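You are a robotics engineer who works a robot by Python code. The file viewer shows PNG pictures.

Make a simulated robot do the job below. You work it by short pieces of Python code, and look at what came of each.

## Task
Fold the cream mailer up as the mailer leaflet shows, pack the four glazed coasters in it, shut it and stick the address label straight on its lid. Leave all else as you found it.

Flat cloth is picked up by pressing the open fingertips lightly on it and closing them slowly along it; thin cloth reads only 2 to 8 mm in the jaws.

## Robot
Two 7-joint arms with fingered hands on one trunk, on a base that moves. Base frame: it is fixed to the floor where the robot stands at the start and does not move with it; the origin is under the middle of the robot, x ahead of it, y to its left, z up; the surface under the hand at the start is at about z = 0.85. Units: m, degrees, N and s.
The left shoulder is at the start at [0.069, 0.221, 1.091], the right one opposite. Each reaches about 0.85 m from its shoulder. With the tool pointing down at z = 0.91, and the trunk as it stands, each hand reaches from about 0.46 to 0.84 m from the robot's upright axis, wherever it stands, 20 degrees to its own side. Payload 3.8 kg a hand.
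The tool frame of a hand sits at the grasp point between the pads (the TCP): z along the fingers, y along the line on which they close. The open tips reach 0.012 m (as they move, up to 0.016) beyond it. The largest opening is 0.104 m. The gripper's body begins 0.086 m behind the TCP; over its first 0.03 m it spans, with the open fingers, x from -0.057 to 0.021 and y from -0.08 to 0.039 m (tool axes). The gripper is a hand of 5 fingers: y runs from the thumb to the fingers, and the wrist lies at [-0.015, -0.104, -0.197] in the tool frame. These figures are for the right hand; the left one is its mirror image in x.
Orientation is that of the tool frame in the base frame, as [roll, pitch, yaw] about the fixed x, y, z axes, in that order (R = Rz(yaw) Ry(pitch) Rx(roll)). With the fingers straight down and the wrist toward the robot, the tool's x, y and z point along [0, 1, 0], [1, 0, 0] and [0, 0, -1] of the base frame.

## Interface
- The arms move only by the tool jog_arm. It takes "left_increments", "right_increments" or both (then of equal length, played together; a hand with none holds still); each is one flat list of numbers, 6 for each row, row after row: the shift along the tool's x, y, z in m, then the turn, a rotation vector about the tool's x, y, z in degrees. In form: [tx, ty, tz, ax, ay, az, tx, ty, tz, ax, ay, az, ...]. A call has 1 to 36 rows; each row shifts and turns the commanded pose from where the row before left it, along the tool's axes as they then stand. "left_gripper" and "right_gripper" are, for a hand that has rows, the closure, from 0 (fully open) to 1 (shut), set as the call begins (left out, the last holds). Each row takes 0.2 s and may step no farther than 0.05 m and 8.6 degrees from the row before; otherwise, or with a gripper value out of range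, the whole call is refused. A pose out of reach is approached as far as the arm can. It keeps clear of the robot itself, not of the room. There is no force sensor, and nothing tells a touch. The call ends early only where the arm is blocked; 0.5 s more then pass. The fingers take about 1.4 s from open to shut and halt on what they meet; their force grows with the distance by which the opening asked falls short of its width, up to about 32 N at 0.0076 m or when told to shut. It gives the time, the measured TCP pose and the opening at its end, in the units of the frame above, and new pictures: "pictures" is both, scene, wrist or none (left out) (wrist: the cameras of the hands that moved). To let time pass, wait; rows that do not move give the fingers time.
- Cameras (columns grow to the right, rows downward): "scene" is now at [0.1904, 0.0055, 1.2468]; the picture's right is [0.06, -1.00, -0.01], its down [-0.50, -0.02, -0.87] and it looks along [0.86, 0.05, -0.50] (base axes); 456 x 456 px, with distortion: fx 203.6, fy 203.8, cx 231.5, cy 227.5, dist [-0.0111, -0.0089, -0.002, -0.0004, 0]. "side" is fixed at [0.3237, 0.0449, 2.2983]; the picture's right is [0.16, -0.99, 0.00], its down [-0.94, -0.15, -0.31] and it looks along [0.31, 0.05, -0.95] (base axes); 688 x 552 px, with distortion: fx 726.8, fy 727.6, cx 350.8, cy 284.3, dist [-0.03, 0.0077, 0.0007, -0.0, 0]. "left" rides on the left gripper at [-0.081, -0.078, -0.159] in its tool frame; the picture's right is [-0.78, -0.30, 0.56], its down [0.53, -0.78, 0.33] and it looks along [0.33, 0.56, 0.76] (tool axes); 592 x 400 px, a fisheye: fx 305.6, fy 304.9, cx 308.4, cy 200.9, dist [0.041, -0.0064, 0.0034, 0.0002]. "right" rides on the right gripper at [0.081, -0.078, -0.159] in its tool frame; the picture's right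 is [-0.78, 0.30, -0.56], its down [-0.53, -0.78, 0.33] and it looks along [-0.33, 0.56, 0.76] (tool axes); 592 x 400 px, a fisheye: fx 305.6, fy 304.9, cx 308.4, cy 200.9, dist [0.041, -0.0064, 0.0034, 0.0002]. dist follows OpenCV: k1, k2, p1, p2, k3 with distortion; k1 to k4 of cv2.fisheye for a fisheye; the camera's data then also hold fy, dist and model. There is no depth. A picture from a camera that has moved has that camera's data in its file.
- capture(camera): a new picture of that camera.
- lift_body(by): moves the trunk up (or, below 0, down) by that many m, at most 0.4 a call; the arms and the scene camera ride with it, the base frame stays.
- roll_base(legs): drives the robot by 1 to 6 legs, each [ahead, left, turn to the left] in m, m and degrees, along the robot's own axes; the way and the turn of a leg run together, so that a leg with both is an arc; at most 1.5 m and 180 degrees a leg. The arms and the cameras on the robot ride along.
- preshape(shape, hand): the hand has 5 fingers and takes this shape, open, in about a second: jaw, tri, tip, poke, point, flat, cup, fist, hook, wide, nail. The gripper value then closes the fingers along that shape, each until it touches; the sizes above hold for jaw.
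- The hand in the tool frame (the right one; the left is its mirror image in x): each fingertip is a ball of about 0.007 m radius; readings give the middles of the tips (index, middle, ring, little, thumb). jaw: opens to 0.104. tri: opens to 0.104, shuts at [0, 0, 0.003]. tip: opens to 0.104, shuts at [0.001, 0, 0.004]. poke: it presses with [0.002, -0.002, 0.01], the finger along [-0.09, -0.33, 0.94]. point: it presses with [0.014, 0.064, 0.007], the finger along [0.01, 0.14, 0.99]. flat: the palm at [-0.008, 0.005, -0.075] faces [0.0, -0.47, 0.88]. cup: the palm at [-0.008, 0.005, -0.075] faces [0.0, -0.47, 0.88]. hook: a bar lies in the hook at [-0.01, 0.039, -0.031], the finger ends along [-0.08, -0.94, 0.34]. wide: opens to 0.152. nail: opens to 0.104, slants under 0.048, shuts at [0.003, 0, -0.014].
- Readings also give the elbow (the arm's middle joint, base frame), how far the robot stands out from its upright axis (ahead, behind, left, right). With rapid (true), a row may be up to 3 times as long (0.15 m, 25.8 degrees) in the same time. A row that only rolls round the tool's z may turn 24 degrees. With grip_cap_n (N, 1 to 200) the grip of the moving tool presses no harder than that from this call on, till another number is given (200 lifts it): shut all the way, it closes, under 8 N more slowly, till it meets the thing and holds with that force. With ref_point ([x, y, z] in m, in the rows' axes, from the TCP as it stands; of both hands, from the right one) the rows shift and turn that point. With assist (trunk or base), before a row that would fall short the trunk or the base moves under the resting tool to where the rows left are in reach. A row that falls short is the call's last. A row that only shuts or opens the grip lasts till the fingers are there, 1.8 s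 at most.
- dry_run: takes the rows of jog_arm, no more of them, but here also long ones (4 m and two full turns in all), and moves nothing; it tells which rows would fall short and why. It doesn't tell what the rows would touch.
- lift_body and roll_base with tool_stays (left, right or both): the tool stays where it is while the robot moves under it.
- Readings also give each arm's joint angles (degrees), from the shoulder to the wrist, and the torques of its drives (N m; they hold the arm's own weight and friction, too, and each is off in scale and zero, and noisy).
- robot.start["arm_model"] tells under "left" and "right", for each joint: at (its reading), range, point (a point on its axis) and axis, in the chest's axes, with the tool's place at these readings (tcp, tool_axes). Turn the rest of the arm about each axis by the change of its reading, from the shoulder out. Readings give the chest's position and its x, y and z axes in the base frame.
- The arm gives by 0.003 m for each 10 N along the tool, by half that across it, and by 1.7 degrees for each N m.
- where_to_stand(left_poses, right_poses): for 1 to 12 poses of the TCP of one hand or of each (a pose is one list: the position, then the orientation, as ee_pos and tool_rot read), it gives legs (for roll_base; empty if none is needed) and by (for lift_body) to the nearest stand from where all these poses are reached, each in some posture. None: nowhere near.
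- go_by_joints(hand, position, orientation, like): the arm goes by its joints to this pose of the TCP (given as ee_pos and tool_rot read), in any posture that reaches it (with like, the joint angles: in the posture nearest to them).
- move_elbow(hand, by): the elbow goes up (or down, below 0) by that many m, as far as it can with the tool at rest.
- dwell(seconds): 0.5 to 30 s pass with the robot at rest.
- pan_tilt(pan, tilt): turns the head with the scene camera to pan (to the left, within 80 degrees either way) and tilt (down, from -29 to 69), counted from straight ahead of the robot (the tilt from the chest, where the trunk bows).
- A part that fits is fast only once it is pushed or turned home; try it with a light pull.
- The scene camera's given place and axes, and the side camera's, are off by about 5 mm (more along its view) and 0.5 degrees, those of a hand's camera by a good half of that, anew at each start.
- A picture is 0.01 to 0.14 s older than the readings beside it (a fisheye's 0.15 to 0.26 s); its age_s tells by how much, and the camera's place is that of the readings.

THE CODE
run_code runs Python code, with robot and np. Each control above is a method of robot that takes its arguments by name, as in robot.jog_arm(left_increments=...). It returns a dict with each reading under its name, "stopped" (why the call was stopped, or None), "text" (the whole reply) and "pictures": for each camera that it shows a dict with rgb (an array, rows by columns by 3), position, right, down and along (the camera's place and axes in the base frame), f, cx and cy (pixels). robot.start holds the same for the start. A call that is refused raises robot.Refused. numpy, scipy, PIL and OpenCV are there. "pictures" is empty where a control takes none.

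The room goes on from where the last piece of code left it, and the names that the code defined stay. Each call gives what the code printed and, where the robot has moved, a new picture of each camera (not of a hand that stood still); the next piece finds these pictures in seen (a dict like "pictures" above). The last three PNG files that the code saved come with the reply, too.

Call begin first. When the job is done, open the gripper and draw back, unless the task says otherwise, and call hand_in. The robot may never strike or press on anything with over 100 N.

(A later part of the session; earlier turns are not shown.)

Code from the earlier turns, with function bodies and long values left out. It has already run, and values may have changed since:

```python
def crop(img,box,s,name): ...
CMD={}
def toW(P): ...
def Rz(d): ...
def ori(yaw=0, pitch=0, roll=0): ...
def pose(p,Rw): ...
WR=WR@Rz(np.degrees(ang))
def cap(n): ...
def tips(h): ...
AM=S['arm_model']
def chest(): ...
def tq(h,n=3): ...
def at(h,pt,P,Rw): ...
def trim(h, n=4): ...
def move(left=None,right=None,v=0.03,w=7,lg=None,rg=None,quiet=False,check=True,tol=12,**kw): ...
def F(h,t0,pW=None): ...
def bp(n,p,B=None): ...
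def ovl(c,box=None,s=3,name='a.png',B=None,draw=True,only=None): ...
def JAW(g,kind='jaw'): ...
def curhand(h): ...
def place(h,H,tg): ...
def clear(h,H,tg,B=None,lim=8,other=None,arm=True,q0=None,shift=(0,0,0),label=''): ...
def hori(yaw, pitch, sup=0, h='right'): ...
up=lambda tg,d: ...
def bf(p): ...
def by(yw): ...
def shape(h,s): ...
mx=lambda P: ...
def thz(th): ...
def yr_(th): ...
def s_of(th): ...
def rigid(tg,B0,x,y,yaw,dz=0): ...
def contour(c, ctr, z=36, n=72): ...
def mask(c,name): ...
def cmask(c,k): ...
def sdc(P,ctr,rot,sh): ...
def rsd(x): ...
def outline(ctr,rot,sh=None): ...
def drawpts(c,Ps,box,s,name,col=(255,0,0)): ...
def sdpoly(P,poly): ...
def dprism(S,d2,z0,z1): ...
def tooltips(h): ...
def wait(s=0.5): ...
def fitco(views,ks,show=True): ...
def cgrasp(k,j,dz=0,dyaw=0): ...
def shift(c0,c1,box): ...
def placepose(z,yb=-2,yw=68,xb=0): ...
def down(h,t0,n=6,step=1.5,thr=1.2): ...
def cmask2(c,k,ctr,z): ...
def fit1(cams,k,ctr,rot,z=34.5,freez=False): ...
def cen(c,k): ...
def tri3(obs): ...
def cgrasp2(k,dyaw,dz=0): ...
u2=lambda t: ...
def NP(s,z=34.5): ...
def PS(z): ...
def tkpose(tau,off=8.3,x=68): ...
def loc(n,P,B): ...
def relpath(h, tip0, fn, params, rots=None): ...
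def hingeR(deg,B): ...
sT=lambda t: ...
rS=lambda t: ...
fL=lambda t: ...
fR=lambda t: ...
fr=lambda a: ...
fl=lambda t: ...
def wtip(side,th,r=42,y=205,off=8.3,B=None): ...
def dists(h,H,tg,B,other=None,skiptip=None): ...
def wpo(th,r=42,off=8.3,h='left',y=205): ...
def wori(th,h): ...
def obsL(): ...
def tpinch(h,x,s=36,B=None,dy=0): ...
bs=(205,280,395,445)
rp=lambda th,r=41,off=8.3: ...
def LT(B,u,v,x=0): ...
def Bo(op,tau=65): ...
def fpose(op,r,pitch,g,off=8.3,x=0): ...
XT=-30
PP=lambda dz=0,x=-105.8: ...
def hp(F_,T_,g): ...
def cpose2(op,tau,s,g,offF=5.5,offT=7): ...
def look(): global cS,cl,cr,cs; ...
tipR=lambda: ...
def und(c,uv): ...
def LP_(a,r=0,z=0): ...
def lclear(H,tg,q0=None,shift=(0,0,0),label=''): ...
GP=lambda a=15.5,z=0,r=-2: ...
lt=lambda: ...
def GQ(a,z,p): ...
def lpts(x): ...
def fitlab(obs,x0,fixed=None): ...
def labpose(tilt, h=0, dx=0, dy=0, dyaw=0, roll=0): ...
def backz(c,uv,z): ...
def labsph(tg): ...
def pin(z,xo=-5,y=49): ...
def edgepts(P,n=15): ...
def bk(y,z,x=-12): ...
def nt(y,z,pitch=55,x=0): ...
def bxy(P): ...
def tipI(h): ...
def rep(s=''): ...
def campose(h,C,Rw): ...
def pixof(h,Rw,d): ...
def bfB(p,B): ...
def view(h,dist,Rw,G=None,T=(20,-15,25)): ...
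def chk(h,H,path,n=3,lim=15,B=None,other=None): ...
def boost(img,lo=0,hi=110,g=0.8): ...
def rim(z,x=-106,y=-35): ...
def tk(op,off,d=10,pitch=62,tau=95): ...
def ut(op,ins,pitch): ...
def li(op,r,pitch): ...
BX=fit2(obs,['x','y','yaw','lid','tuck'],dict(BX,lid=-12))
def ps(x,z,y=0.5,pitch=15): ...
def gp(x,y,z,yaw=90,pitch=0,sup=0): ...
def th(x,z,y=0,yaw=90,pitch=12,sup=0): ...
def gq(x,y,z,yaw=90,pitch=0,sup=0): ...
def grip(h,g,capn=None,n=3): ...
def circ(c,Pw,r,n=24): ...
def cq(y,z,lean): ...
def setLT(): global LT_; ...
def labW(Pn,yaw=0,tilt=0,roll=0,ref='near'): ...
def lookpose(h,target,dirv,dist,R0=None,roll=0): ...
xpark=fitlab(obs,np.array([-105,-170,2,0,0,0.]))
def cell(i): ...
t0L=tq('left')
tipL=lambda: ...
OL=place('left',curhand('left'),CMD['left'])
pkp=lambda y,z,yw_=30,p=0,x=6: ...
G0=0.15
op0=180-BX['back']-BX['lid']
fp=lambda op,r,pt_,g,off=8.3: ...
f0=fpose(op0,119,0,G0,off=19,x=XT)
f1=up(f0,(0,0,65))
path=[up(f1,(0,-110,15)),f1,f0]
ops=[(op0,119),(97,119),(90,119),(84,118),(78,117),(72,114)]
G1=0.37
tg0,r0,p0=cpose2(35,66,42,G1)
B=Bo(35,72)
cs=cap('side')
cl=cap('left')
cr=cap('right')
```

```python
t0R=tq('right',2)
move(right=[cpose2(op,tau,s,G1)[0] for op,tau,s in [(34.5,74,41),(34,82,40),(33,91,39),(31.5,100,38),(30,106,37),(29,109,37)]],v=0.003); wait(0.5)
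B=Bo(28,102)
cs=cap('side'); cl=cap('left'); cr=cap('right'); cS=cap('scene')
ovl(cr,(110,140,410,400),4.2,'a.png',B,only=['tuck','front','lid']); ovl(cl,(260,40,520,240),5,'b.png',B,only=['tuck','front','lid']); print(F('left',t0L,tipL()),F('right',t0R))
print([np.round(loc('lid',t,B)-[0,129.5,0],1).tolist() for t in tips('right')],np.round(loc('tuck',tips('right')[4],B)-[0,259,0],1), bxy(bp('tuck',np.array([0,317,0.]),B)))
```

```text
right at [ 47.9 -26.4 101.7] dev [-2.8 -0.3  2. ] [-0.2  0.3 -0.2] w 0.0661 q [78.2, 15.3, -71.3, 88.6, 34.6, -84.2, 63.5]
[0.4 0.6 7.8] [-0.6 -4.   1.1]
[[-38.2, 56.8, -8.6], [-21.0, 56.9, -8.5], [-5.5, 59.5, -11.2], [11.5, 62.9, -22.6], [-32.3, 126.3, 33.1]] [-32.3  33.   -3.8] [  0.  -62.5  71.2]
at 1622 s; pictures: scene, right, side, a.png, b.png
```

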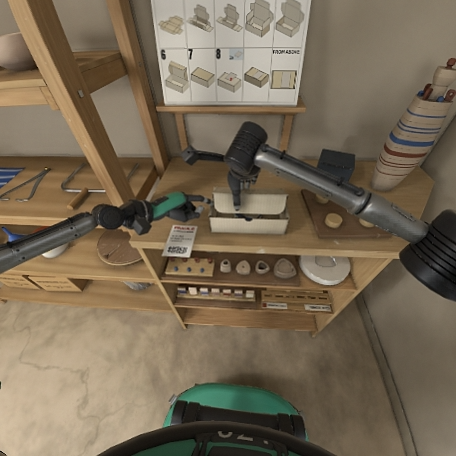

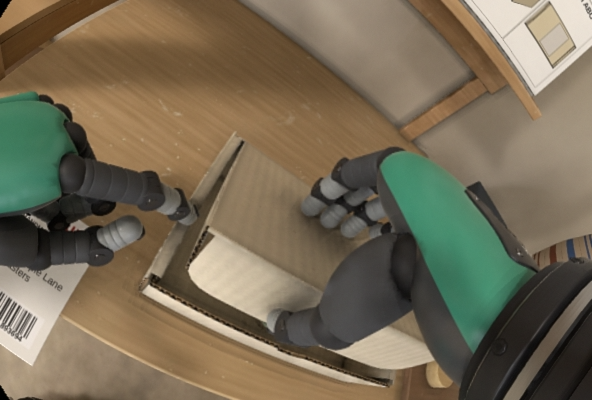

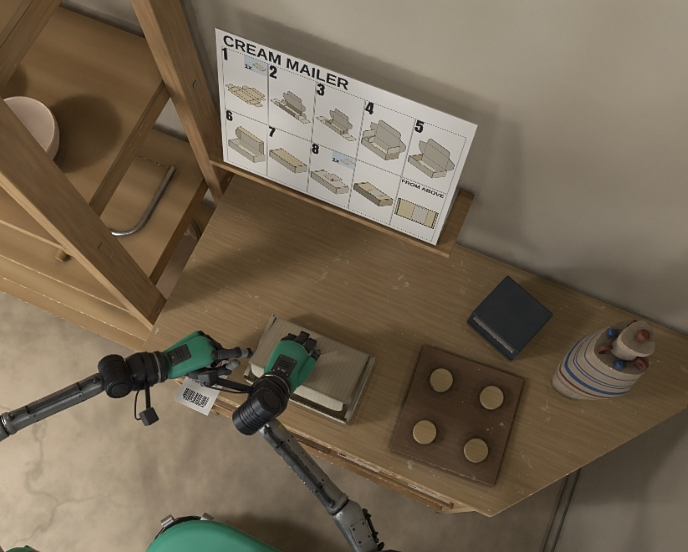

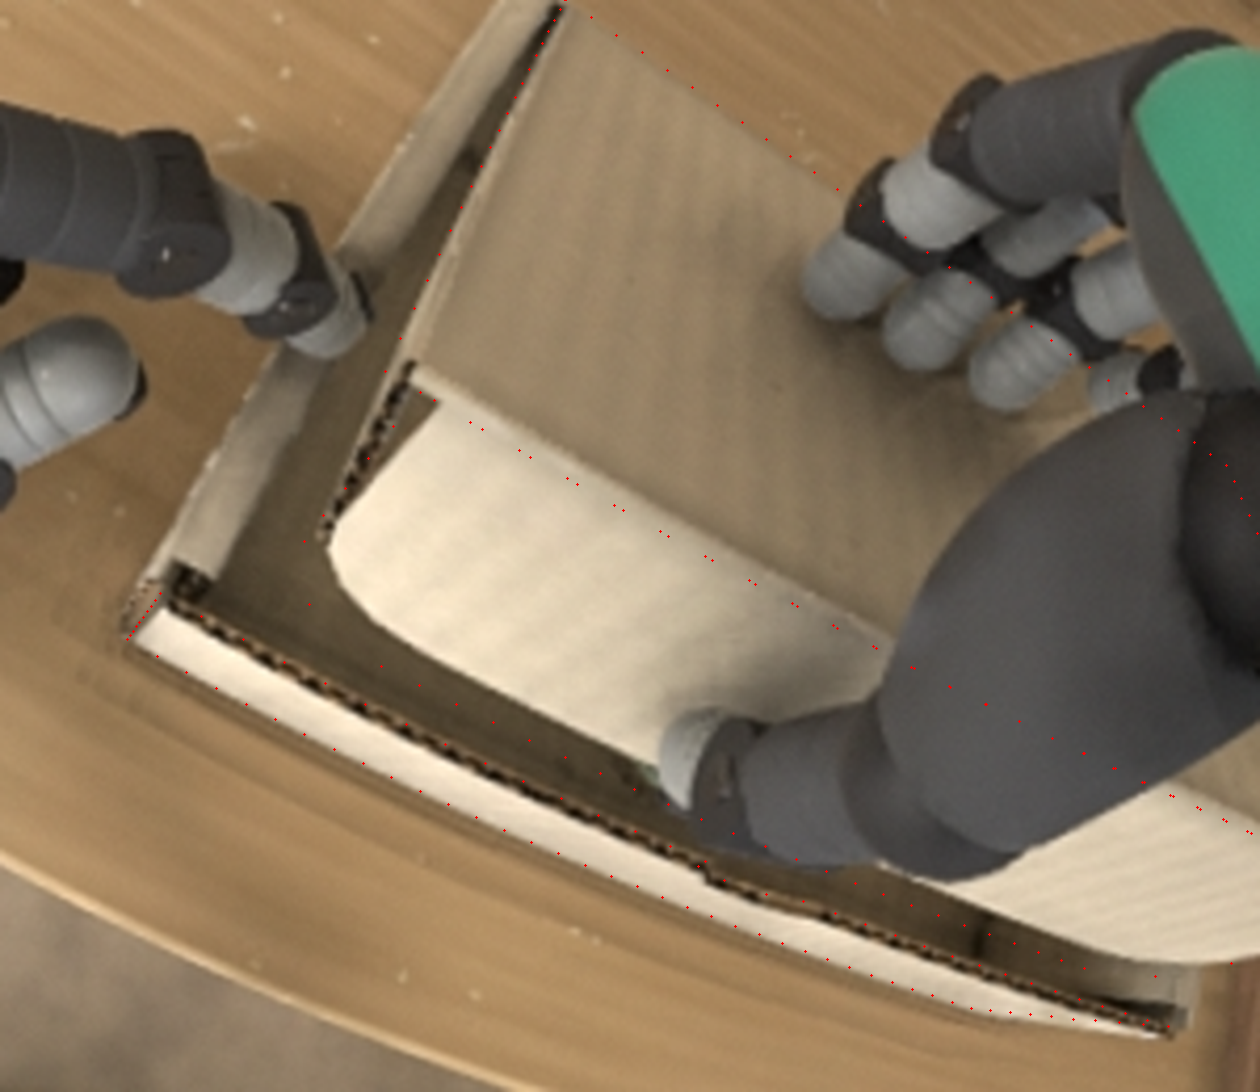

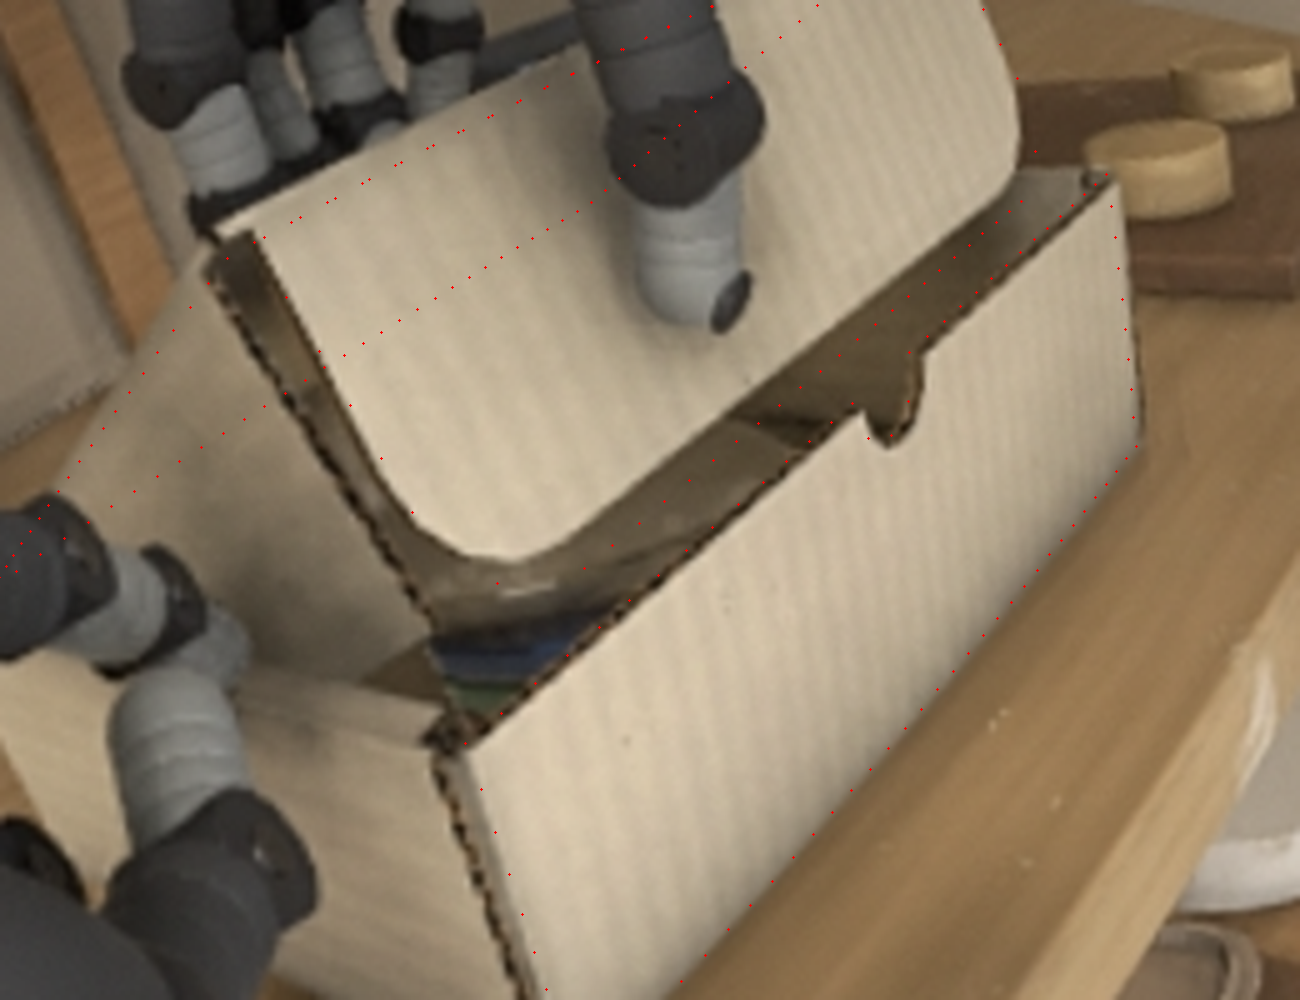

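```python
move(right=[cpose2(op,tau,s,G1)[0] for op,tau,s in [(27,109,37),(25.5,109,37),(23.5,109,37),(21.5,107,36)]],v=0.002); wait(0.4)
cs=cap('side'); cl=cap('left'); cr=cap('right'); cS=cap('scene')
crop(cr['rgb'],(110,140,410,400),4,'a.png'); crop(cl['rgb'],(260,40,520,240),4.5,'b.png'); print(F('left',t0L,tipL()),F('right',t0R))
```

```text
right at [ 48.8 -30.3  90.4] dev [-2.   0.5  1.5] [ 0.4  0.2 -0.1] w 0.066 q [75.5, 18.0, -74.2, 94.8, 25.8, -81.8, 68.7]
Traceback (most recent call last):
  File "code331", line 2, in <module>
    move(right=[cpose2(op,tau,s,G1)[0] for op,tau,s in [(27,109,37),(25.5,109,37),(23.5,109,37),(21.5,107,36)]],v=0.002); wait(0.4)
                                                                                                                          ~~~~^^^^^
  File "code130", line 1, in wait
    def wait(s=0.5): return upd(robot.dwell(seconds=s))
                                ~~~~~~~~~~~^^^^^^^^^^^
Refused: 0.4 is not a number from 0.5 to 30
at 1624 s; pictures: scene, right, side
```

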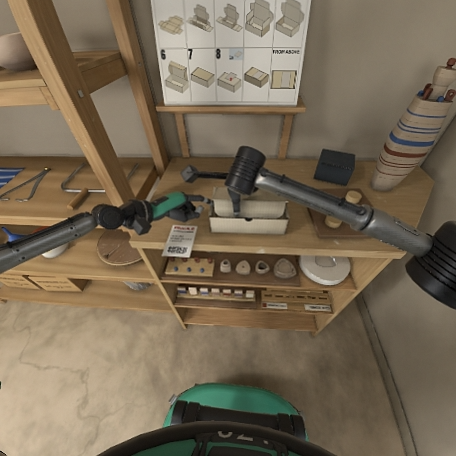

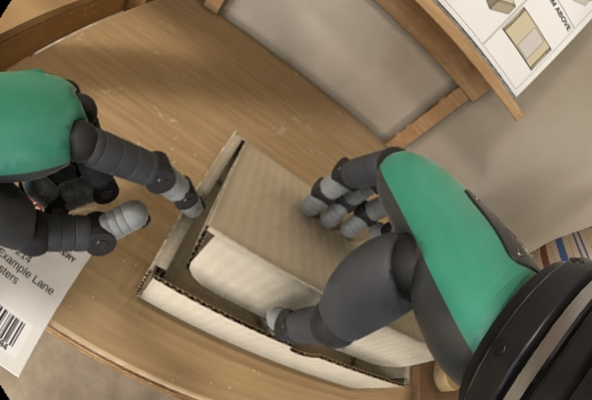

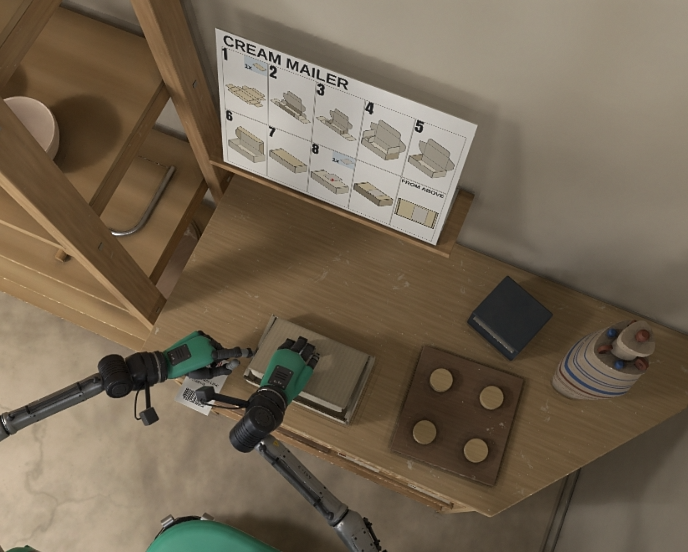

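```python
move(right=[cpose2(op,tau,s,G1)[0] for op,tau,s in [(19.5,104,34),(18,96,30),(17,84,24)]],v=0.002); wait(0.5)
cs=cap('side'); cl=cap('left'); cr=cap('right'); cS=cap('scene')
crop(cr['rgb'],(110,140,410,400),4,'a.png'); crop(cl['rgb'],(260,40,520,240),4.5,'b.png'); print(F('left',t0L,tipL()),F('right',t0R))
```

```text
right at [ 50.3 -36.9  92.8] dev [-0.9  2.3  1.8] [ 0.5 -0.1  0. ] w 0.0643 q [76.4, 16.6, -71.8, 92.1, 32.1, -84.6, 65.0]
[-0.4 -0.8  9.2] [0.9 0.6 1.8]
at 1627 s; pictures: scene, right, side, a.png, b.png
```

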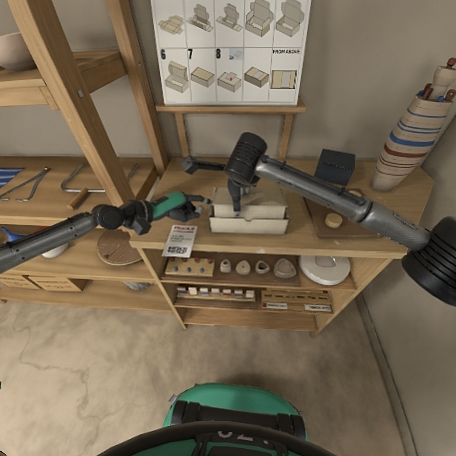

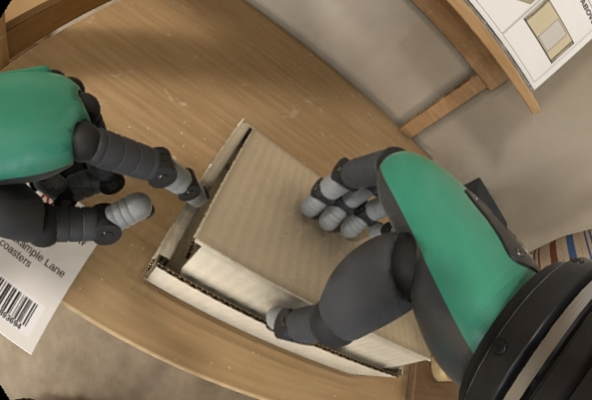

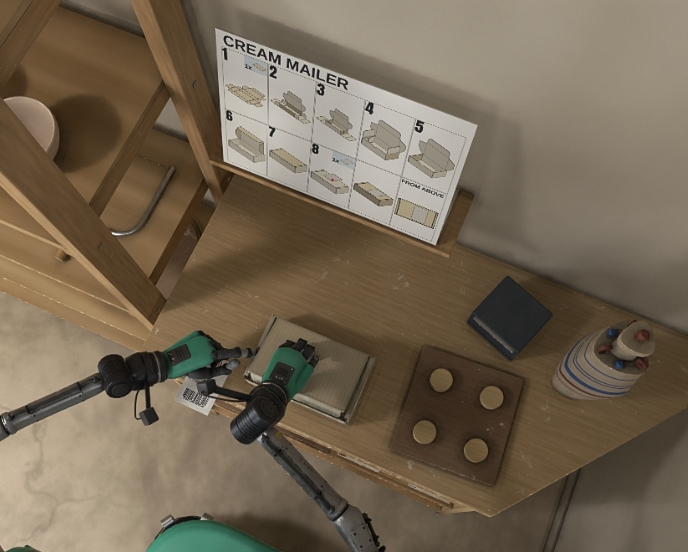

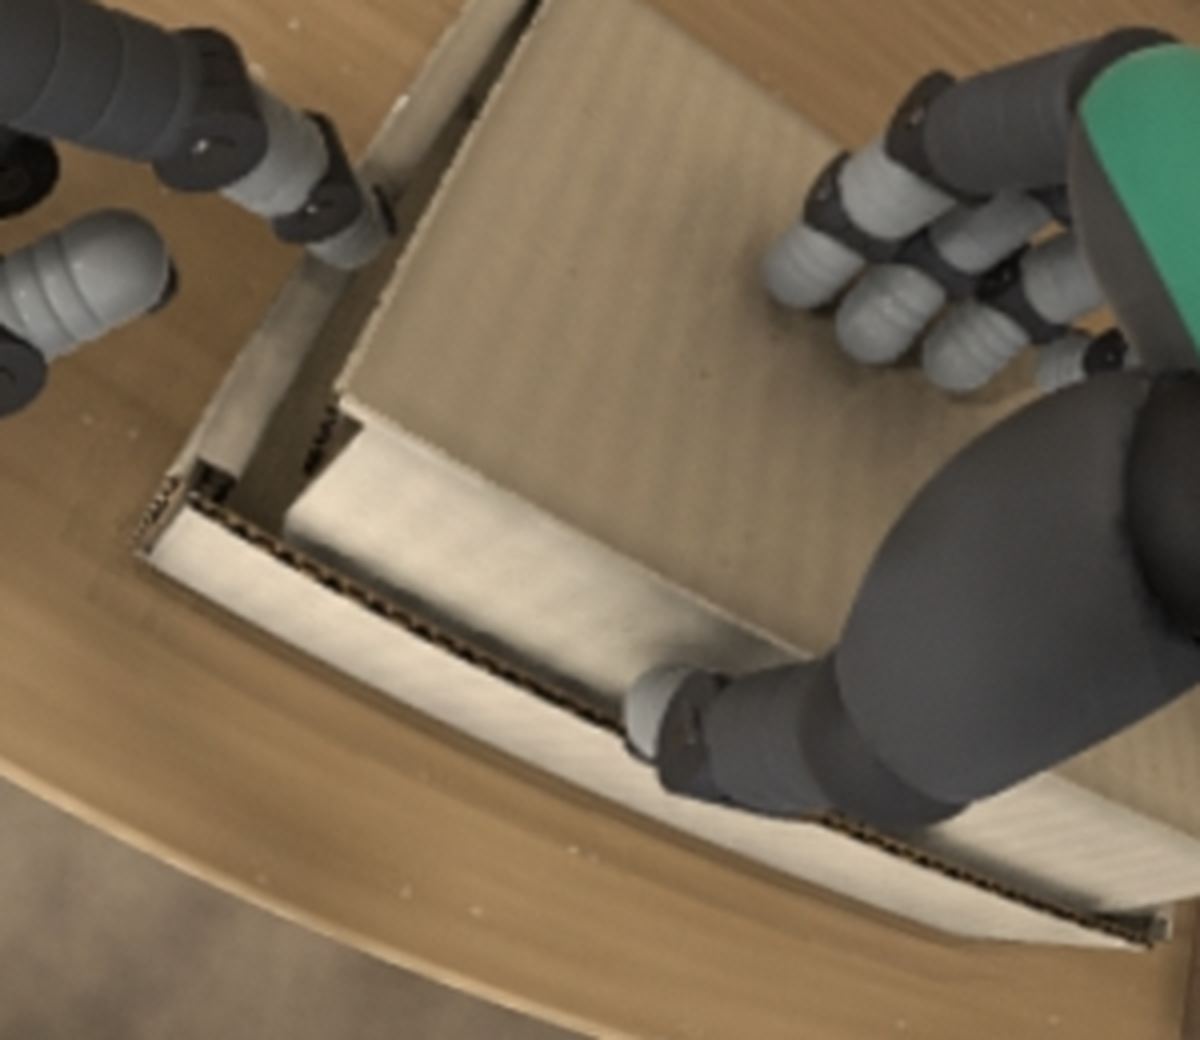

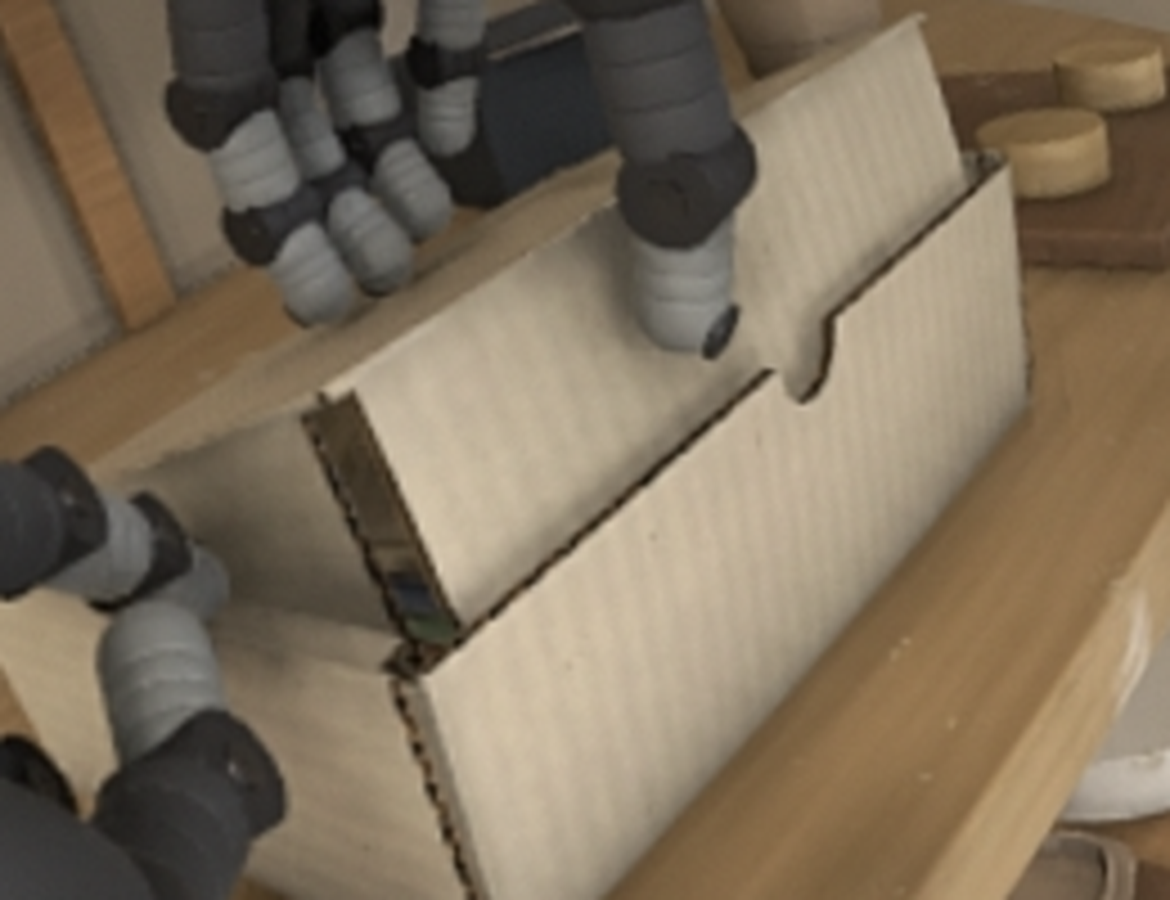

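```python
move(right=[fp(16.5,85,8,G1,6),fp(15,100,10,G1,6),fp(13,112,12,G1,6)],v=0.004)
move(left=[up(CMD['left'],(0,0,16)),up(CMD['left'],(-25,-15,30))],v=0.006)
t0R=tq('right',2); tipR=lambda: tips('right')[:2].mean(0)
for op in (10,7,4.5,2.5,1.2,0.3):
    move(right=fp(op,114,14,G1,6),v=0.002,quiet=True); f=F('right',t0R,tipR()); print(op,bxy(tipR()),f)
    if f[2]>5: break
B=Bo(0,88)
cs=cap('side'); cl=cap('left'); cr=cap('right'); cS=cap('scene')
ovl(cr,(110,60,410,340),4,'a.png',B,only=['lid','front']); ovl(cl,(260,40,560,300),4.5,'b.png',B,only=['lid','front'])
```

```text
right at [ 51.9 -86.5  92.7] dev [-1.3  0.9 -0. ] [ 0.1  0.  -0.2] w 0.0658 q [73.8, 21.8, -75.8, 108.2, 22.9, -89.2, 74.6]
left at [-86.8 -86.7  62.3] dev [ 0.3 -0.6 -0.5] [ 0.2 -0.3 -0.1] w 0.0959 q [43.3, 71.6, -51.4, 111.2, 97.8, -20.9, -9.5]
10 [-28.9 -41.5  90.3] [0.  0.4 1.3]
7 [-27.9 -46.6  85.2] [-0.5  0.4 -0.2]
4.5 [-29.2 -45.9  78.7] [-0.1  0.2  0.4]
2.5 [-27.6 -46.4  77.3] [0.1 0.4 0.4]
1.2 [-28.9 -47.7  71.9] [-0.   0.1  1.1]
0.3 [-27.9 -47.   70.4] [0.2 0.2 0.9]
at 1639 s; pictures: scene, right, left, side, a.png, b.png
```

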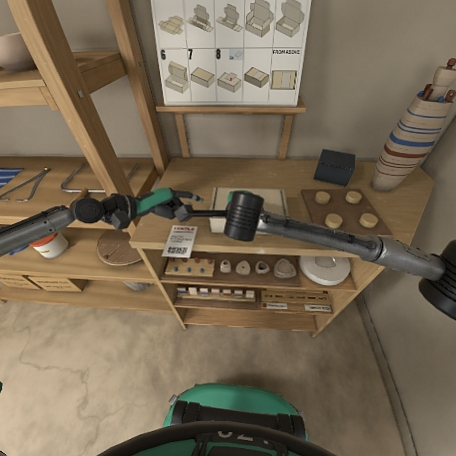

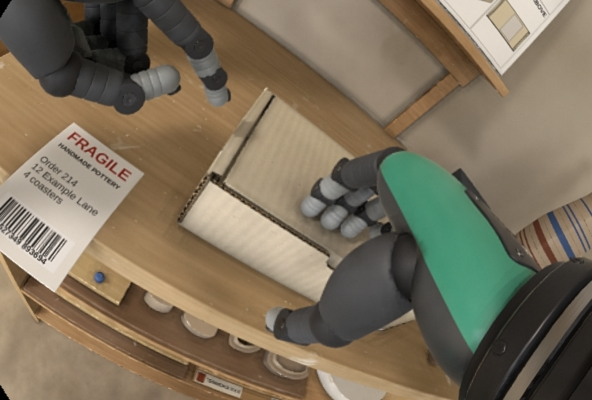

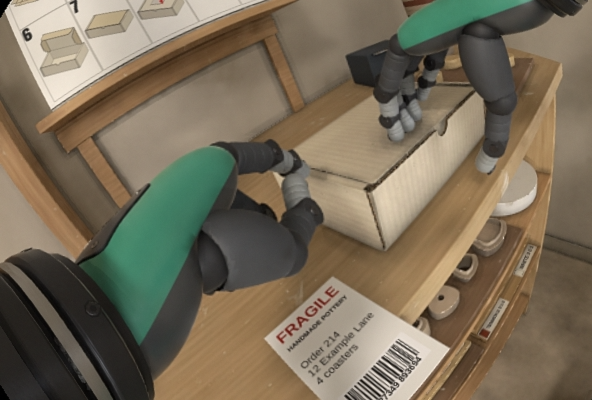

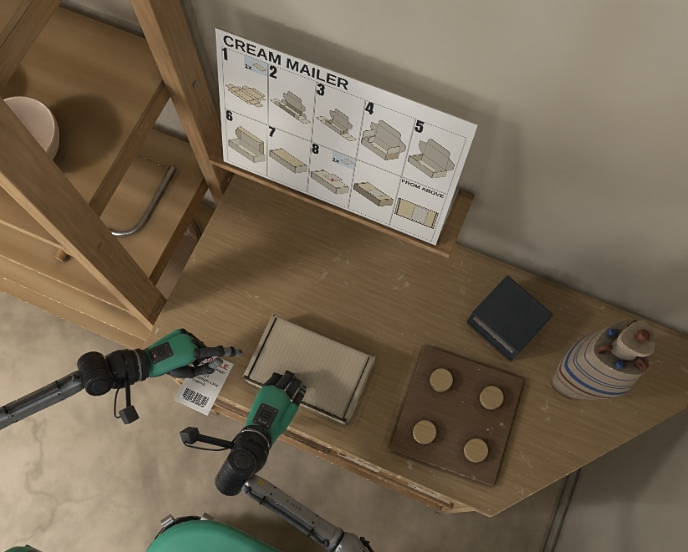

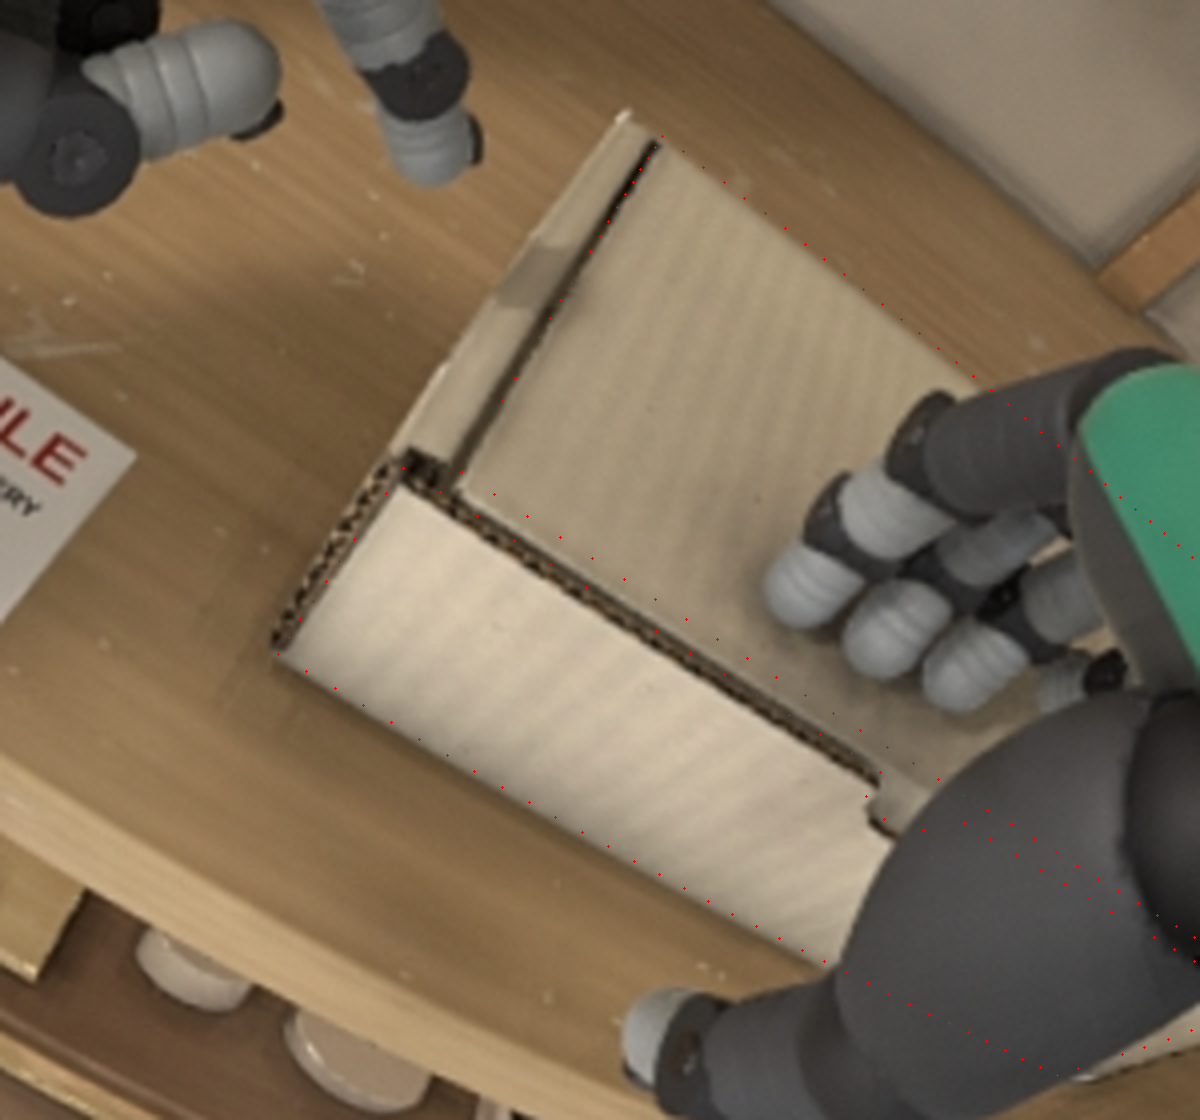

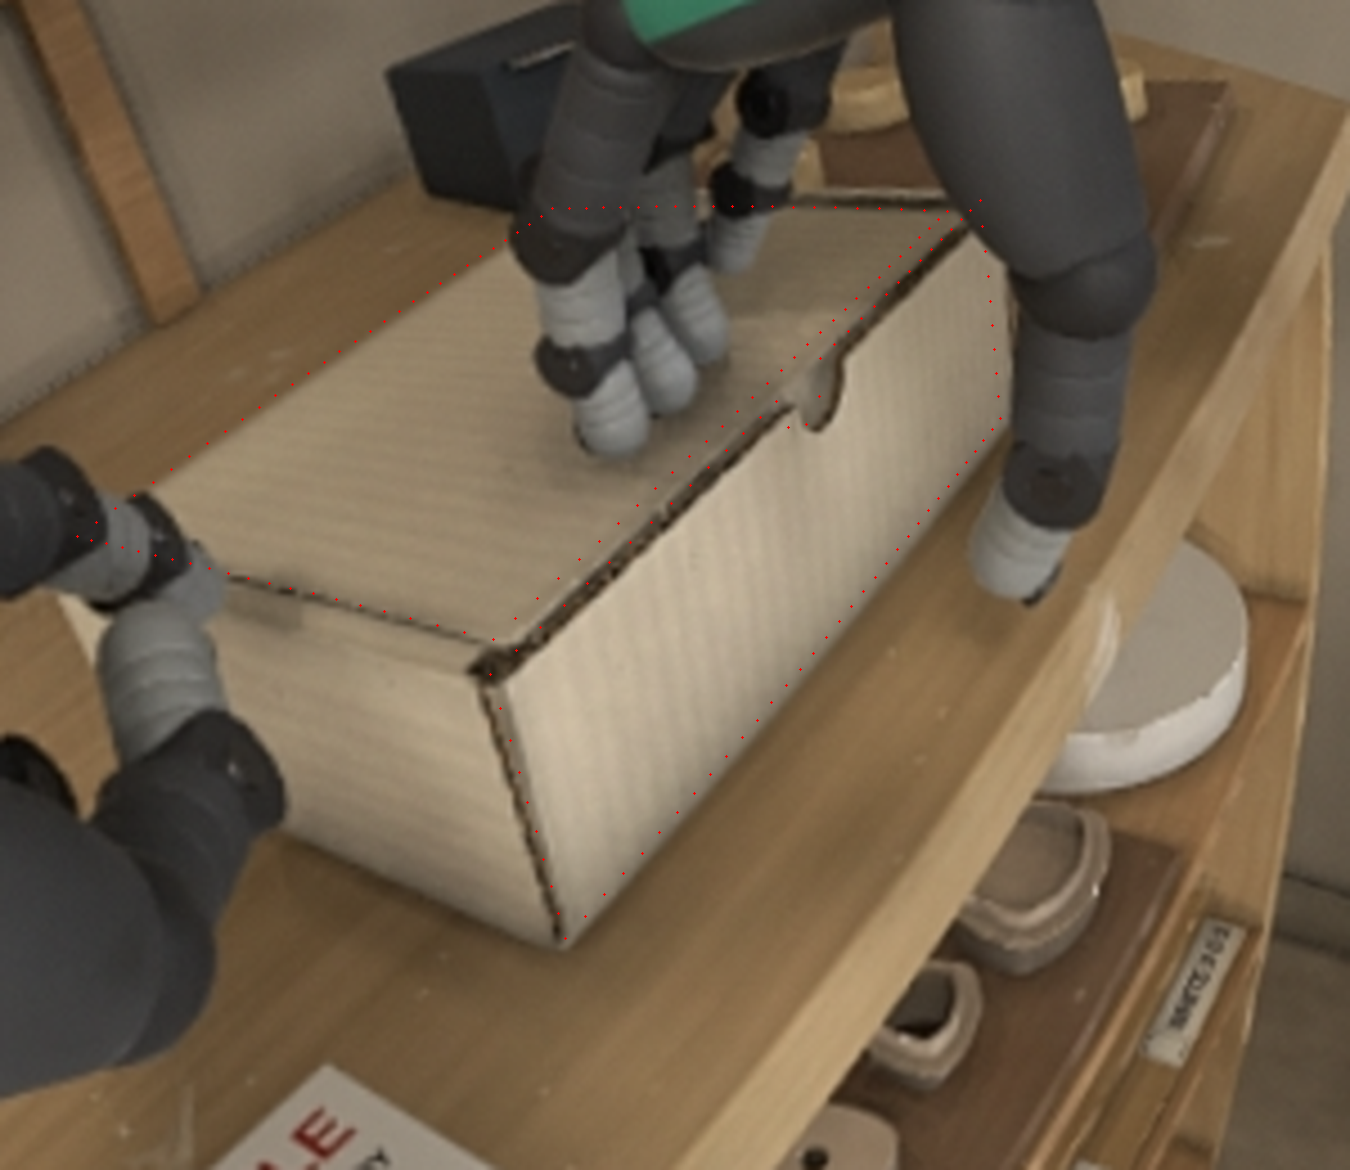

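```python
for i in range(6):
    move(right=up(CMD['right'],(0,0,-1.3)),v=0.002,quiet=True); f=F('right',t0R,tipR()); print(bxy(tipR()),f)
    if f[2]>3.5: break
cl0=cap('left'); wait(4)
print(F('right',t0R,tipR()))
move(right=[up(CMD['right'],(0,0,12)),up(CMD['right'],(0,0,40))],v=0.004); wait(1)
cs=cap('side'); cl=cap('left'); cr=cap('right'); cS=cap('scene')
crop(cl0['rgb'],(260,60,520,260),4.5,'a.png'); crop(cl['rgb'],(260,60,520,260),4.5,'b.png')
```

```text
[-27.8 -47.3  71.6] [ 0.3 -0.4  1.1]
[-27.9 -47.3  71.1] [ 0.3 -0.9  1.9]
[-29.2 -47.4  69.5] [ 0.8 -1.7  4.2]
[-0.6  0.2  3.7]
right at [ 51.7 -91.6 102.2] dev [-1.8  1.8 -0.8] [-0.   0.1 -0.2] w 0.0658 q [74.7, 22.5, -76.6, 110.9, 22.0, -90.5, 76.1]
at 1648 s; pictures: scene, right, side, a.png, b.png
```

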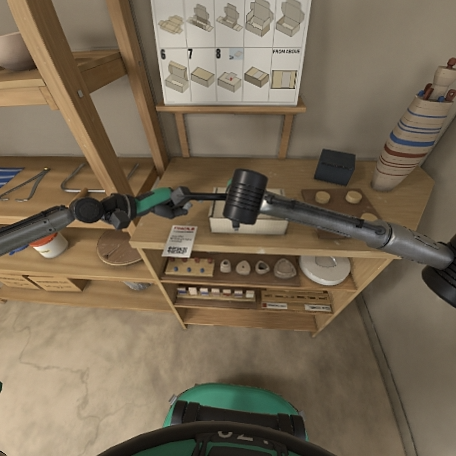

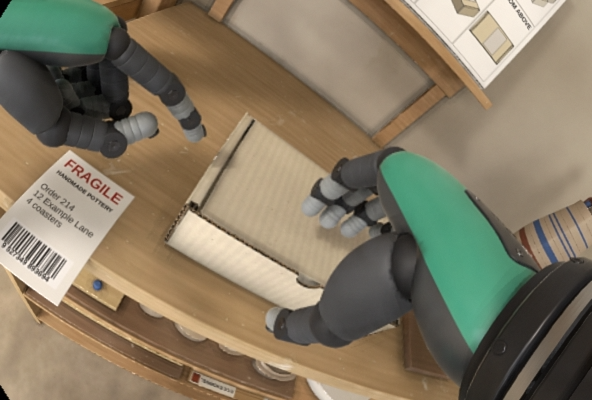

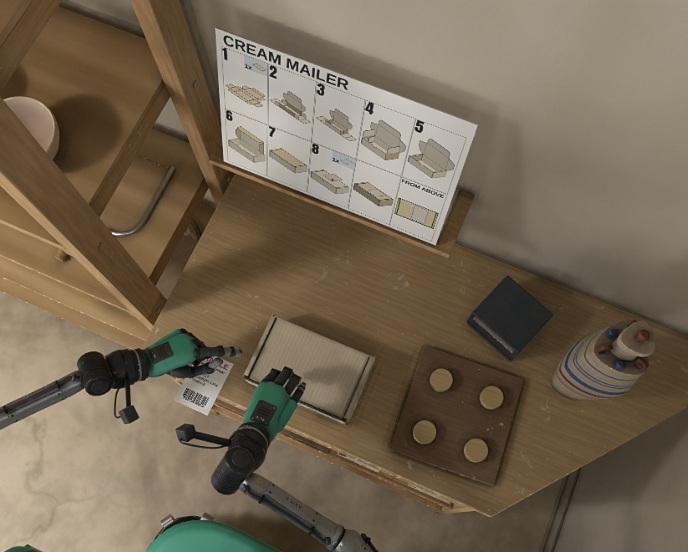

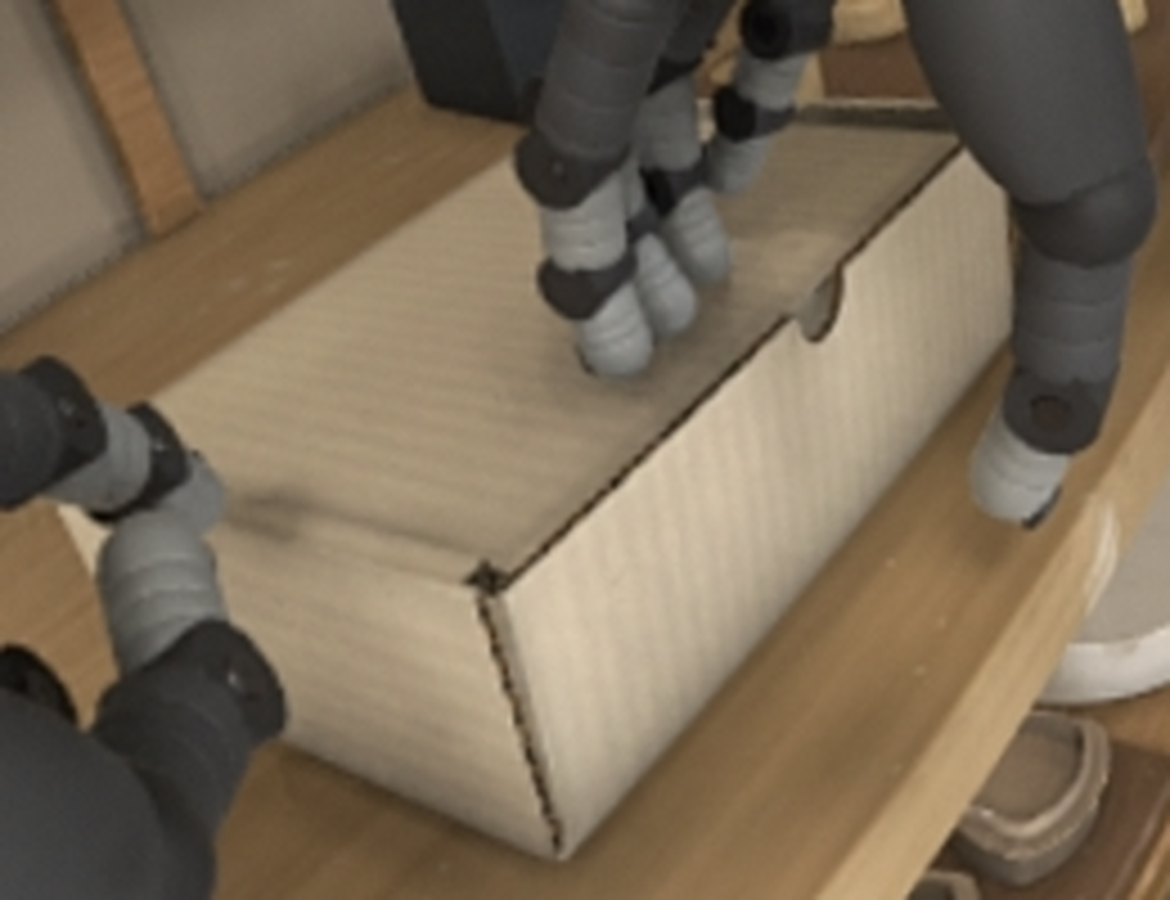

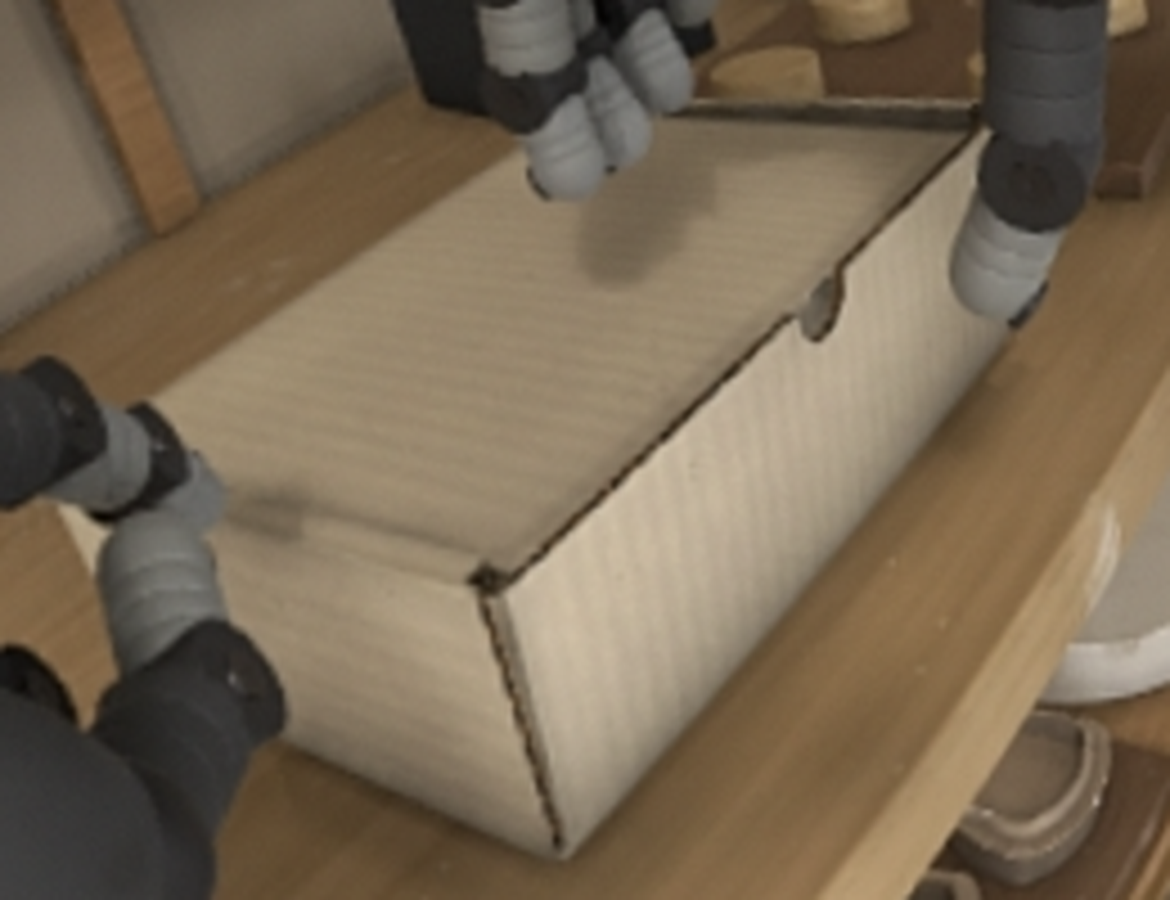

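```python
BX.update(Bo(-1.5,88))
Lp0=np.array([xpark[0],xpark[1],2.3]); ly=xpark[3]
def G_(h,a,z,pitch=97,r=0,yaw=0): return at(h,(0,0,3.5),Lp0+Rz(ly)@np.array([r,a,z]),ori(ly+yaw,pitch))
for h,q0s in (('right',([50,20,-50,70,20,-20,40],[20,10,-60,100,20,20,60],None)),('left',([30,30,0,100,20,0,0],[20,10,-40,100,20,20,0],None))):
  for yw_ in (0,20 if h=='right' else -20):
    for q0 in q0s:
        clear(h,JAW(0.8,'tri'),G_(h,13,4,yaw=yw_),BX,lim=25,q0=q0,label='pick %d'%yw_)
        clear(h,JAW(0.8,'tri'),at(h,(0,0,3.5),bf((19.6,-80,70)),ori(by(yw_),94)),BX,lim=25,q0=q0,label='lay  %d'%yw_)
cp,cR=chest(); print(toW(cp),np.round(WR.T@cR,2),AM['right']['range'])
```

```text
pick 0 r [-104, -160, 6] IK FAIL 6 2 q[33, -22, -89, 31, 75, 97, -53] 
lay  0 r [103, -88, 70] q[1, -7, -23, 85, 11, 53, -26] TABLE/t 17; front/t 4; lid/t 12; tuck/t 9
pick 0 r [-104, -160, 6] IK FAIL 6 2 q[33, -22, -89, 31, 75, 97, -53] 
lay  0 r [103, -88, 70] q[-1, -11, -19, 85, 3, 52, -22] TABLE/t 17; front/t 4; lid/t 12; tuck/t 9
pick 0 r [-104, -160, 6] IK FAIL 6 2 q[34, -22, -91, 31, -103, -97, 127] 
lay  0 r [103, -88, 70] q[73, 15, -127, 85, -62, -114, 126] TABLE/t 17; front/t 4; lid/t 12; tuck/t 9
pick 20 r [-103, -160, 6] q[16, -18, -45, 44, 14, 75, -27] 
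lay  20 r [104, -88, 70] q[6, 9, -28, 87, 12, 49, -7] TABLE/t 16; front/t 4; lid/t 12; tuck/t 9
pick 20 r [-103, -160, 6] q[15, -19, -42, 44, 11, 75, -26] 
lay  20 r [104, -88, 70] q[4, 5, -24, 87, 4, 48, -1] TABLE/t 16; front/t 4; lid/t 12; tuck/t 9
pick 20 r [-103, -160, 6] q[57, -20, -140, 44, -57, -107, 141] 
lay  20 r [104, -88, 70] q[77, 22, -131, 87, -72, -103, 143] TABLE/t 16; front/t 4; lid/t 12; tuck/t 9
pick 0 l [-104, -160, 6] q[-12, 8, -11, 87, 14, 68, -13] 
lay  0 l [103, -88, 70] q[2, -14, -24, 79, 10, 57, -34] TABLE/t 17; front/t 4; lid/t 12; tuck/t 9
pick 0 l [-104, -160, 6] q[-11, 12, -15, 87, 20, 69, -17] 
lay  0 l [103, -88, 70] q[3, -12, -27, 79, 16, 58, -38] TABLE/t 17; front/t 4; lid/t 12; tuck/t 9
pick 0 l [-104, -160, 6] q[8, 38, -53, 87, 58, 86, -39] 
lay  0 l [103, -88, 70] q[22, 9, -58, 79, 59, 73, -59] TABLE/t 17; front/t 4; lid/t 12; tuck/t 9
pick -20 l [-106, -160, 6] q[-8, 22, -15, 85, 14, 69, 5] 
lay  -20 l [102, -88, 70] q[5, 1, -28, 85, 11, 49, -15] TABLE/t 16; front/t 4; lid/t 12; tuck/t 9
pick -20 l [-106, -160, 6] q[-7, 27, -21, 85, 21, 71, 0] 
lay  -20 l [102, -88, 70] q[7, 3, -31, 85, 16, 50, -18] TABLE/t 16; front/t 4; lid/t 12; tuck/t 9
pick -20 l [-106, -160, 6] q[14, 47, -60, 85, 54, 85, -19] 
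lay  -20 l [102, -88, 70] q[26, 21, -62, 85, 57, 64, -40] TABLE/t 16; front/t 4; lid/t 12; tuck/t 9
[  84.3968 -603.6481  320.    ] [[ 0.01 -1.    0.  ]
 [ 0.99  0.01  0.12]
 [-0.12 -0.    0.99]] [[-66.0, 170.0], [-23.0, 147.0], [-147.0, 147.0], [2.0, 144.0], [-164.0, 164.0], [-115.0, 115.0], [-172.0, 172.0]]
at 1648 s; pictures: none, as the robot has not moved
```

```python
rO=pose((190,-150,130),hori(35,12,0))
chk('right',curhand('right'),[up(CMD['right'],(30,-10,40)),rO],n=2,lim=30)
move(right=[up(CMD['right'],(30,-10,40)),rO],v=0.04,w=7)
YG=-15
GL=lambda a,z,pitch=97,r=0: G_('left',a,z,pitch,r,YG)
l1=up(CMD['left'],(-15,-40,70)); l2=pose((-120,-250,120),ori(-25,55)); l3=GL(-75,35,90); l4=GL(-30,0)
OR_=place('right',curhand('right'),CMD['right'])
chk('left',JAW(0.7,'tri'),[l1,l2,l3,l4,GL(11,0)],n=3,lim=30,other=OR_)
```

```text
r [69, -98, 123] q[76, 25, -75, 115, 24, -92, 75] 
 r [84, -103, 143] q[77, 28, -72, 118, 27, -94, 74] 
 r [137, -127, 136] q[73, 47, -68, 129, 38, -75, 59] 
 r [190, -150, 130] q[71, 66, -65, 132, 57, -55, 35] 
right at [ 186.7 -151.8  130.6] dev [-3.3 -1.8  0.6] [ 0.1  0.1 -0.2] w 0.0658 q [70.2, 64.9, -64.6, 132.5, 55.7, -56.0, 36.0]
 l [-92, -100, 86] q[44, 76, -50, 115, 99, -22, -7] 
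 l [-97, -113, 110] q[45, 80, -49, 119, 101, -22, -6] 
 l [-102, -126, 133] q[45, 85, -47, 122, 105, -22, -5] 
 l [-108, -167, 129] q[30, 102, -45, 136, 117, 7, -23] 
 l [-114, -209, 124] IK FAIL 6 2 q[22, 109, -54, 143, 99, 34, -17] 
 l [-120, -250, 120] IK FAIL 12 5 q[5, 108, -57, 143, 87, 62, -26] 
 l [-115, -249, 92] q[2, 93, -60, 139, 84, 69, -39] 
 l [-109, -249, 65] q[1, 76, -62, 126, 71, 77, -40] 
 l [-104, -248, 37] q[3, 62, -64, 111, 61, 86, -37] 
 l [-104, -233, 25] q[6, 57, -64, 105, 60, 87, -34] 
 l [-104, -218, 14] q[8, 53, -64, 98, 58, 89, -31] 
 l [-105, -203, 2] q[11, 49, -64, 91, 57, 90, -28] 
 l [-105, -190, 2] q[12, 48, -64, 89, 57, 89, -27] 
 l [-105, -176, 2] q[14, 47, -63, 88, 57, 88, -26] 
 l [-105, -162, 2] q[15, 46, -63, 86, 58, 87, -25] TABLE/t 27
at 1650 s; pictures: scene, right, side
```

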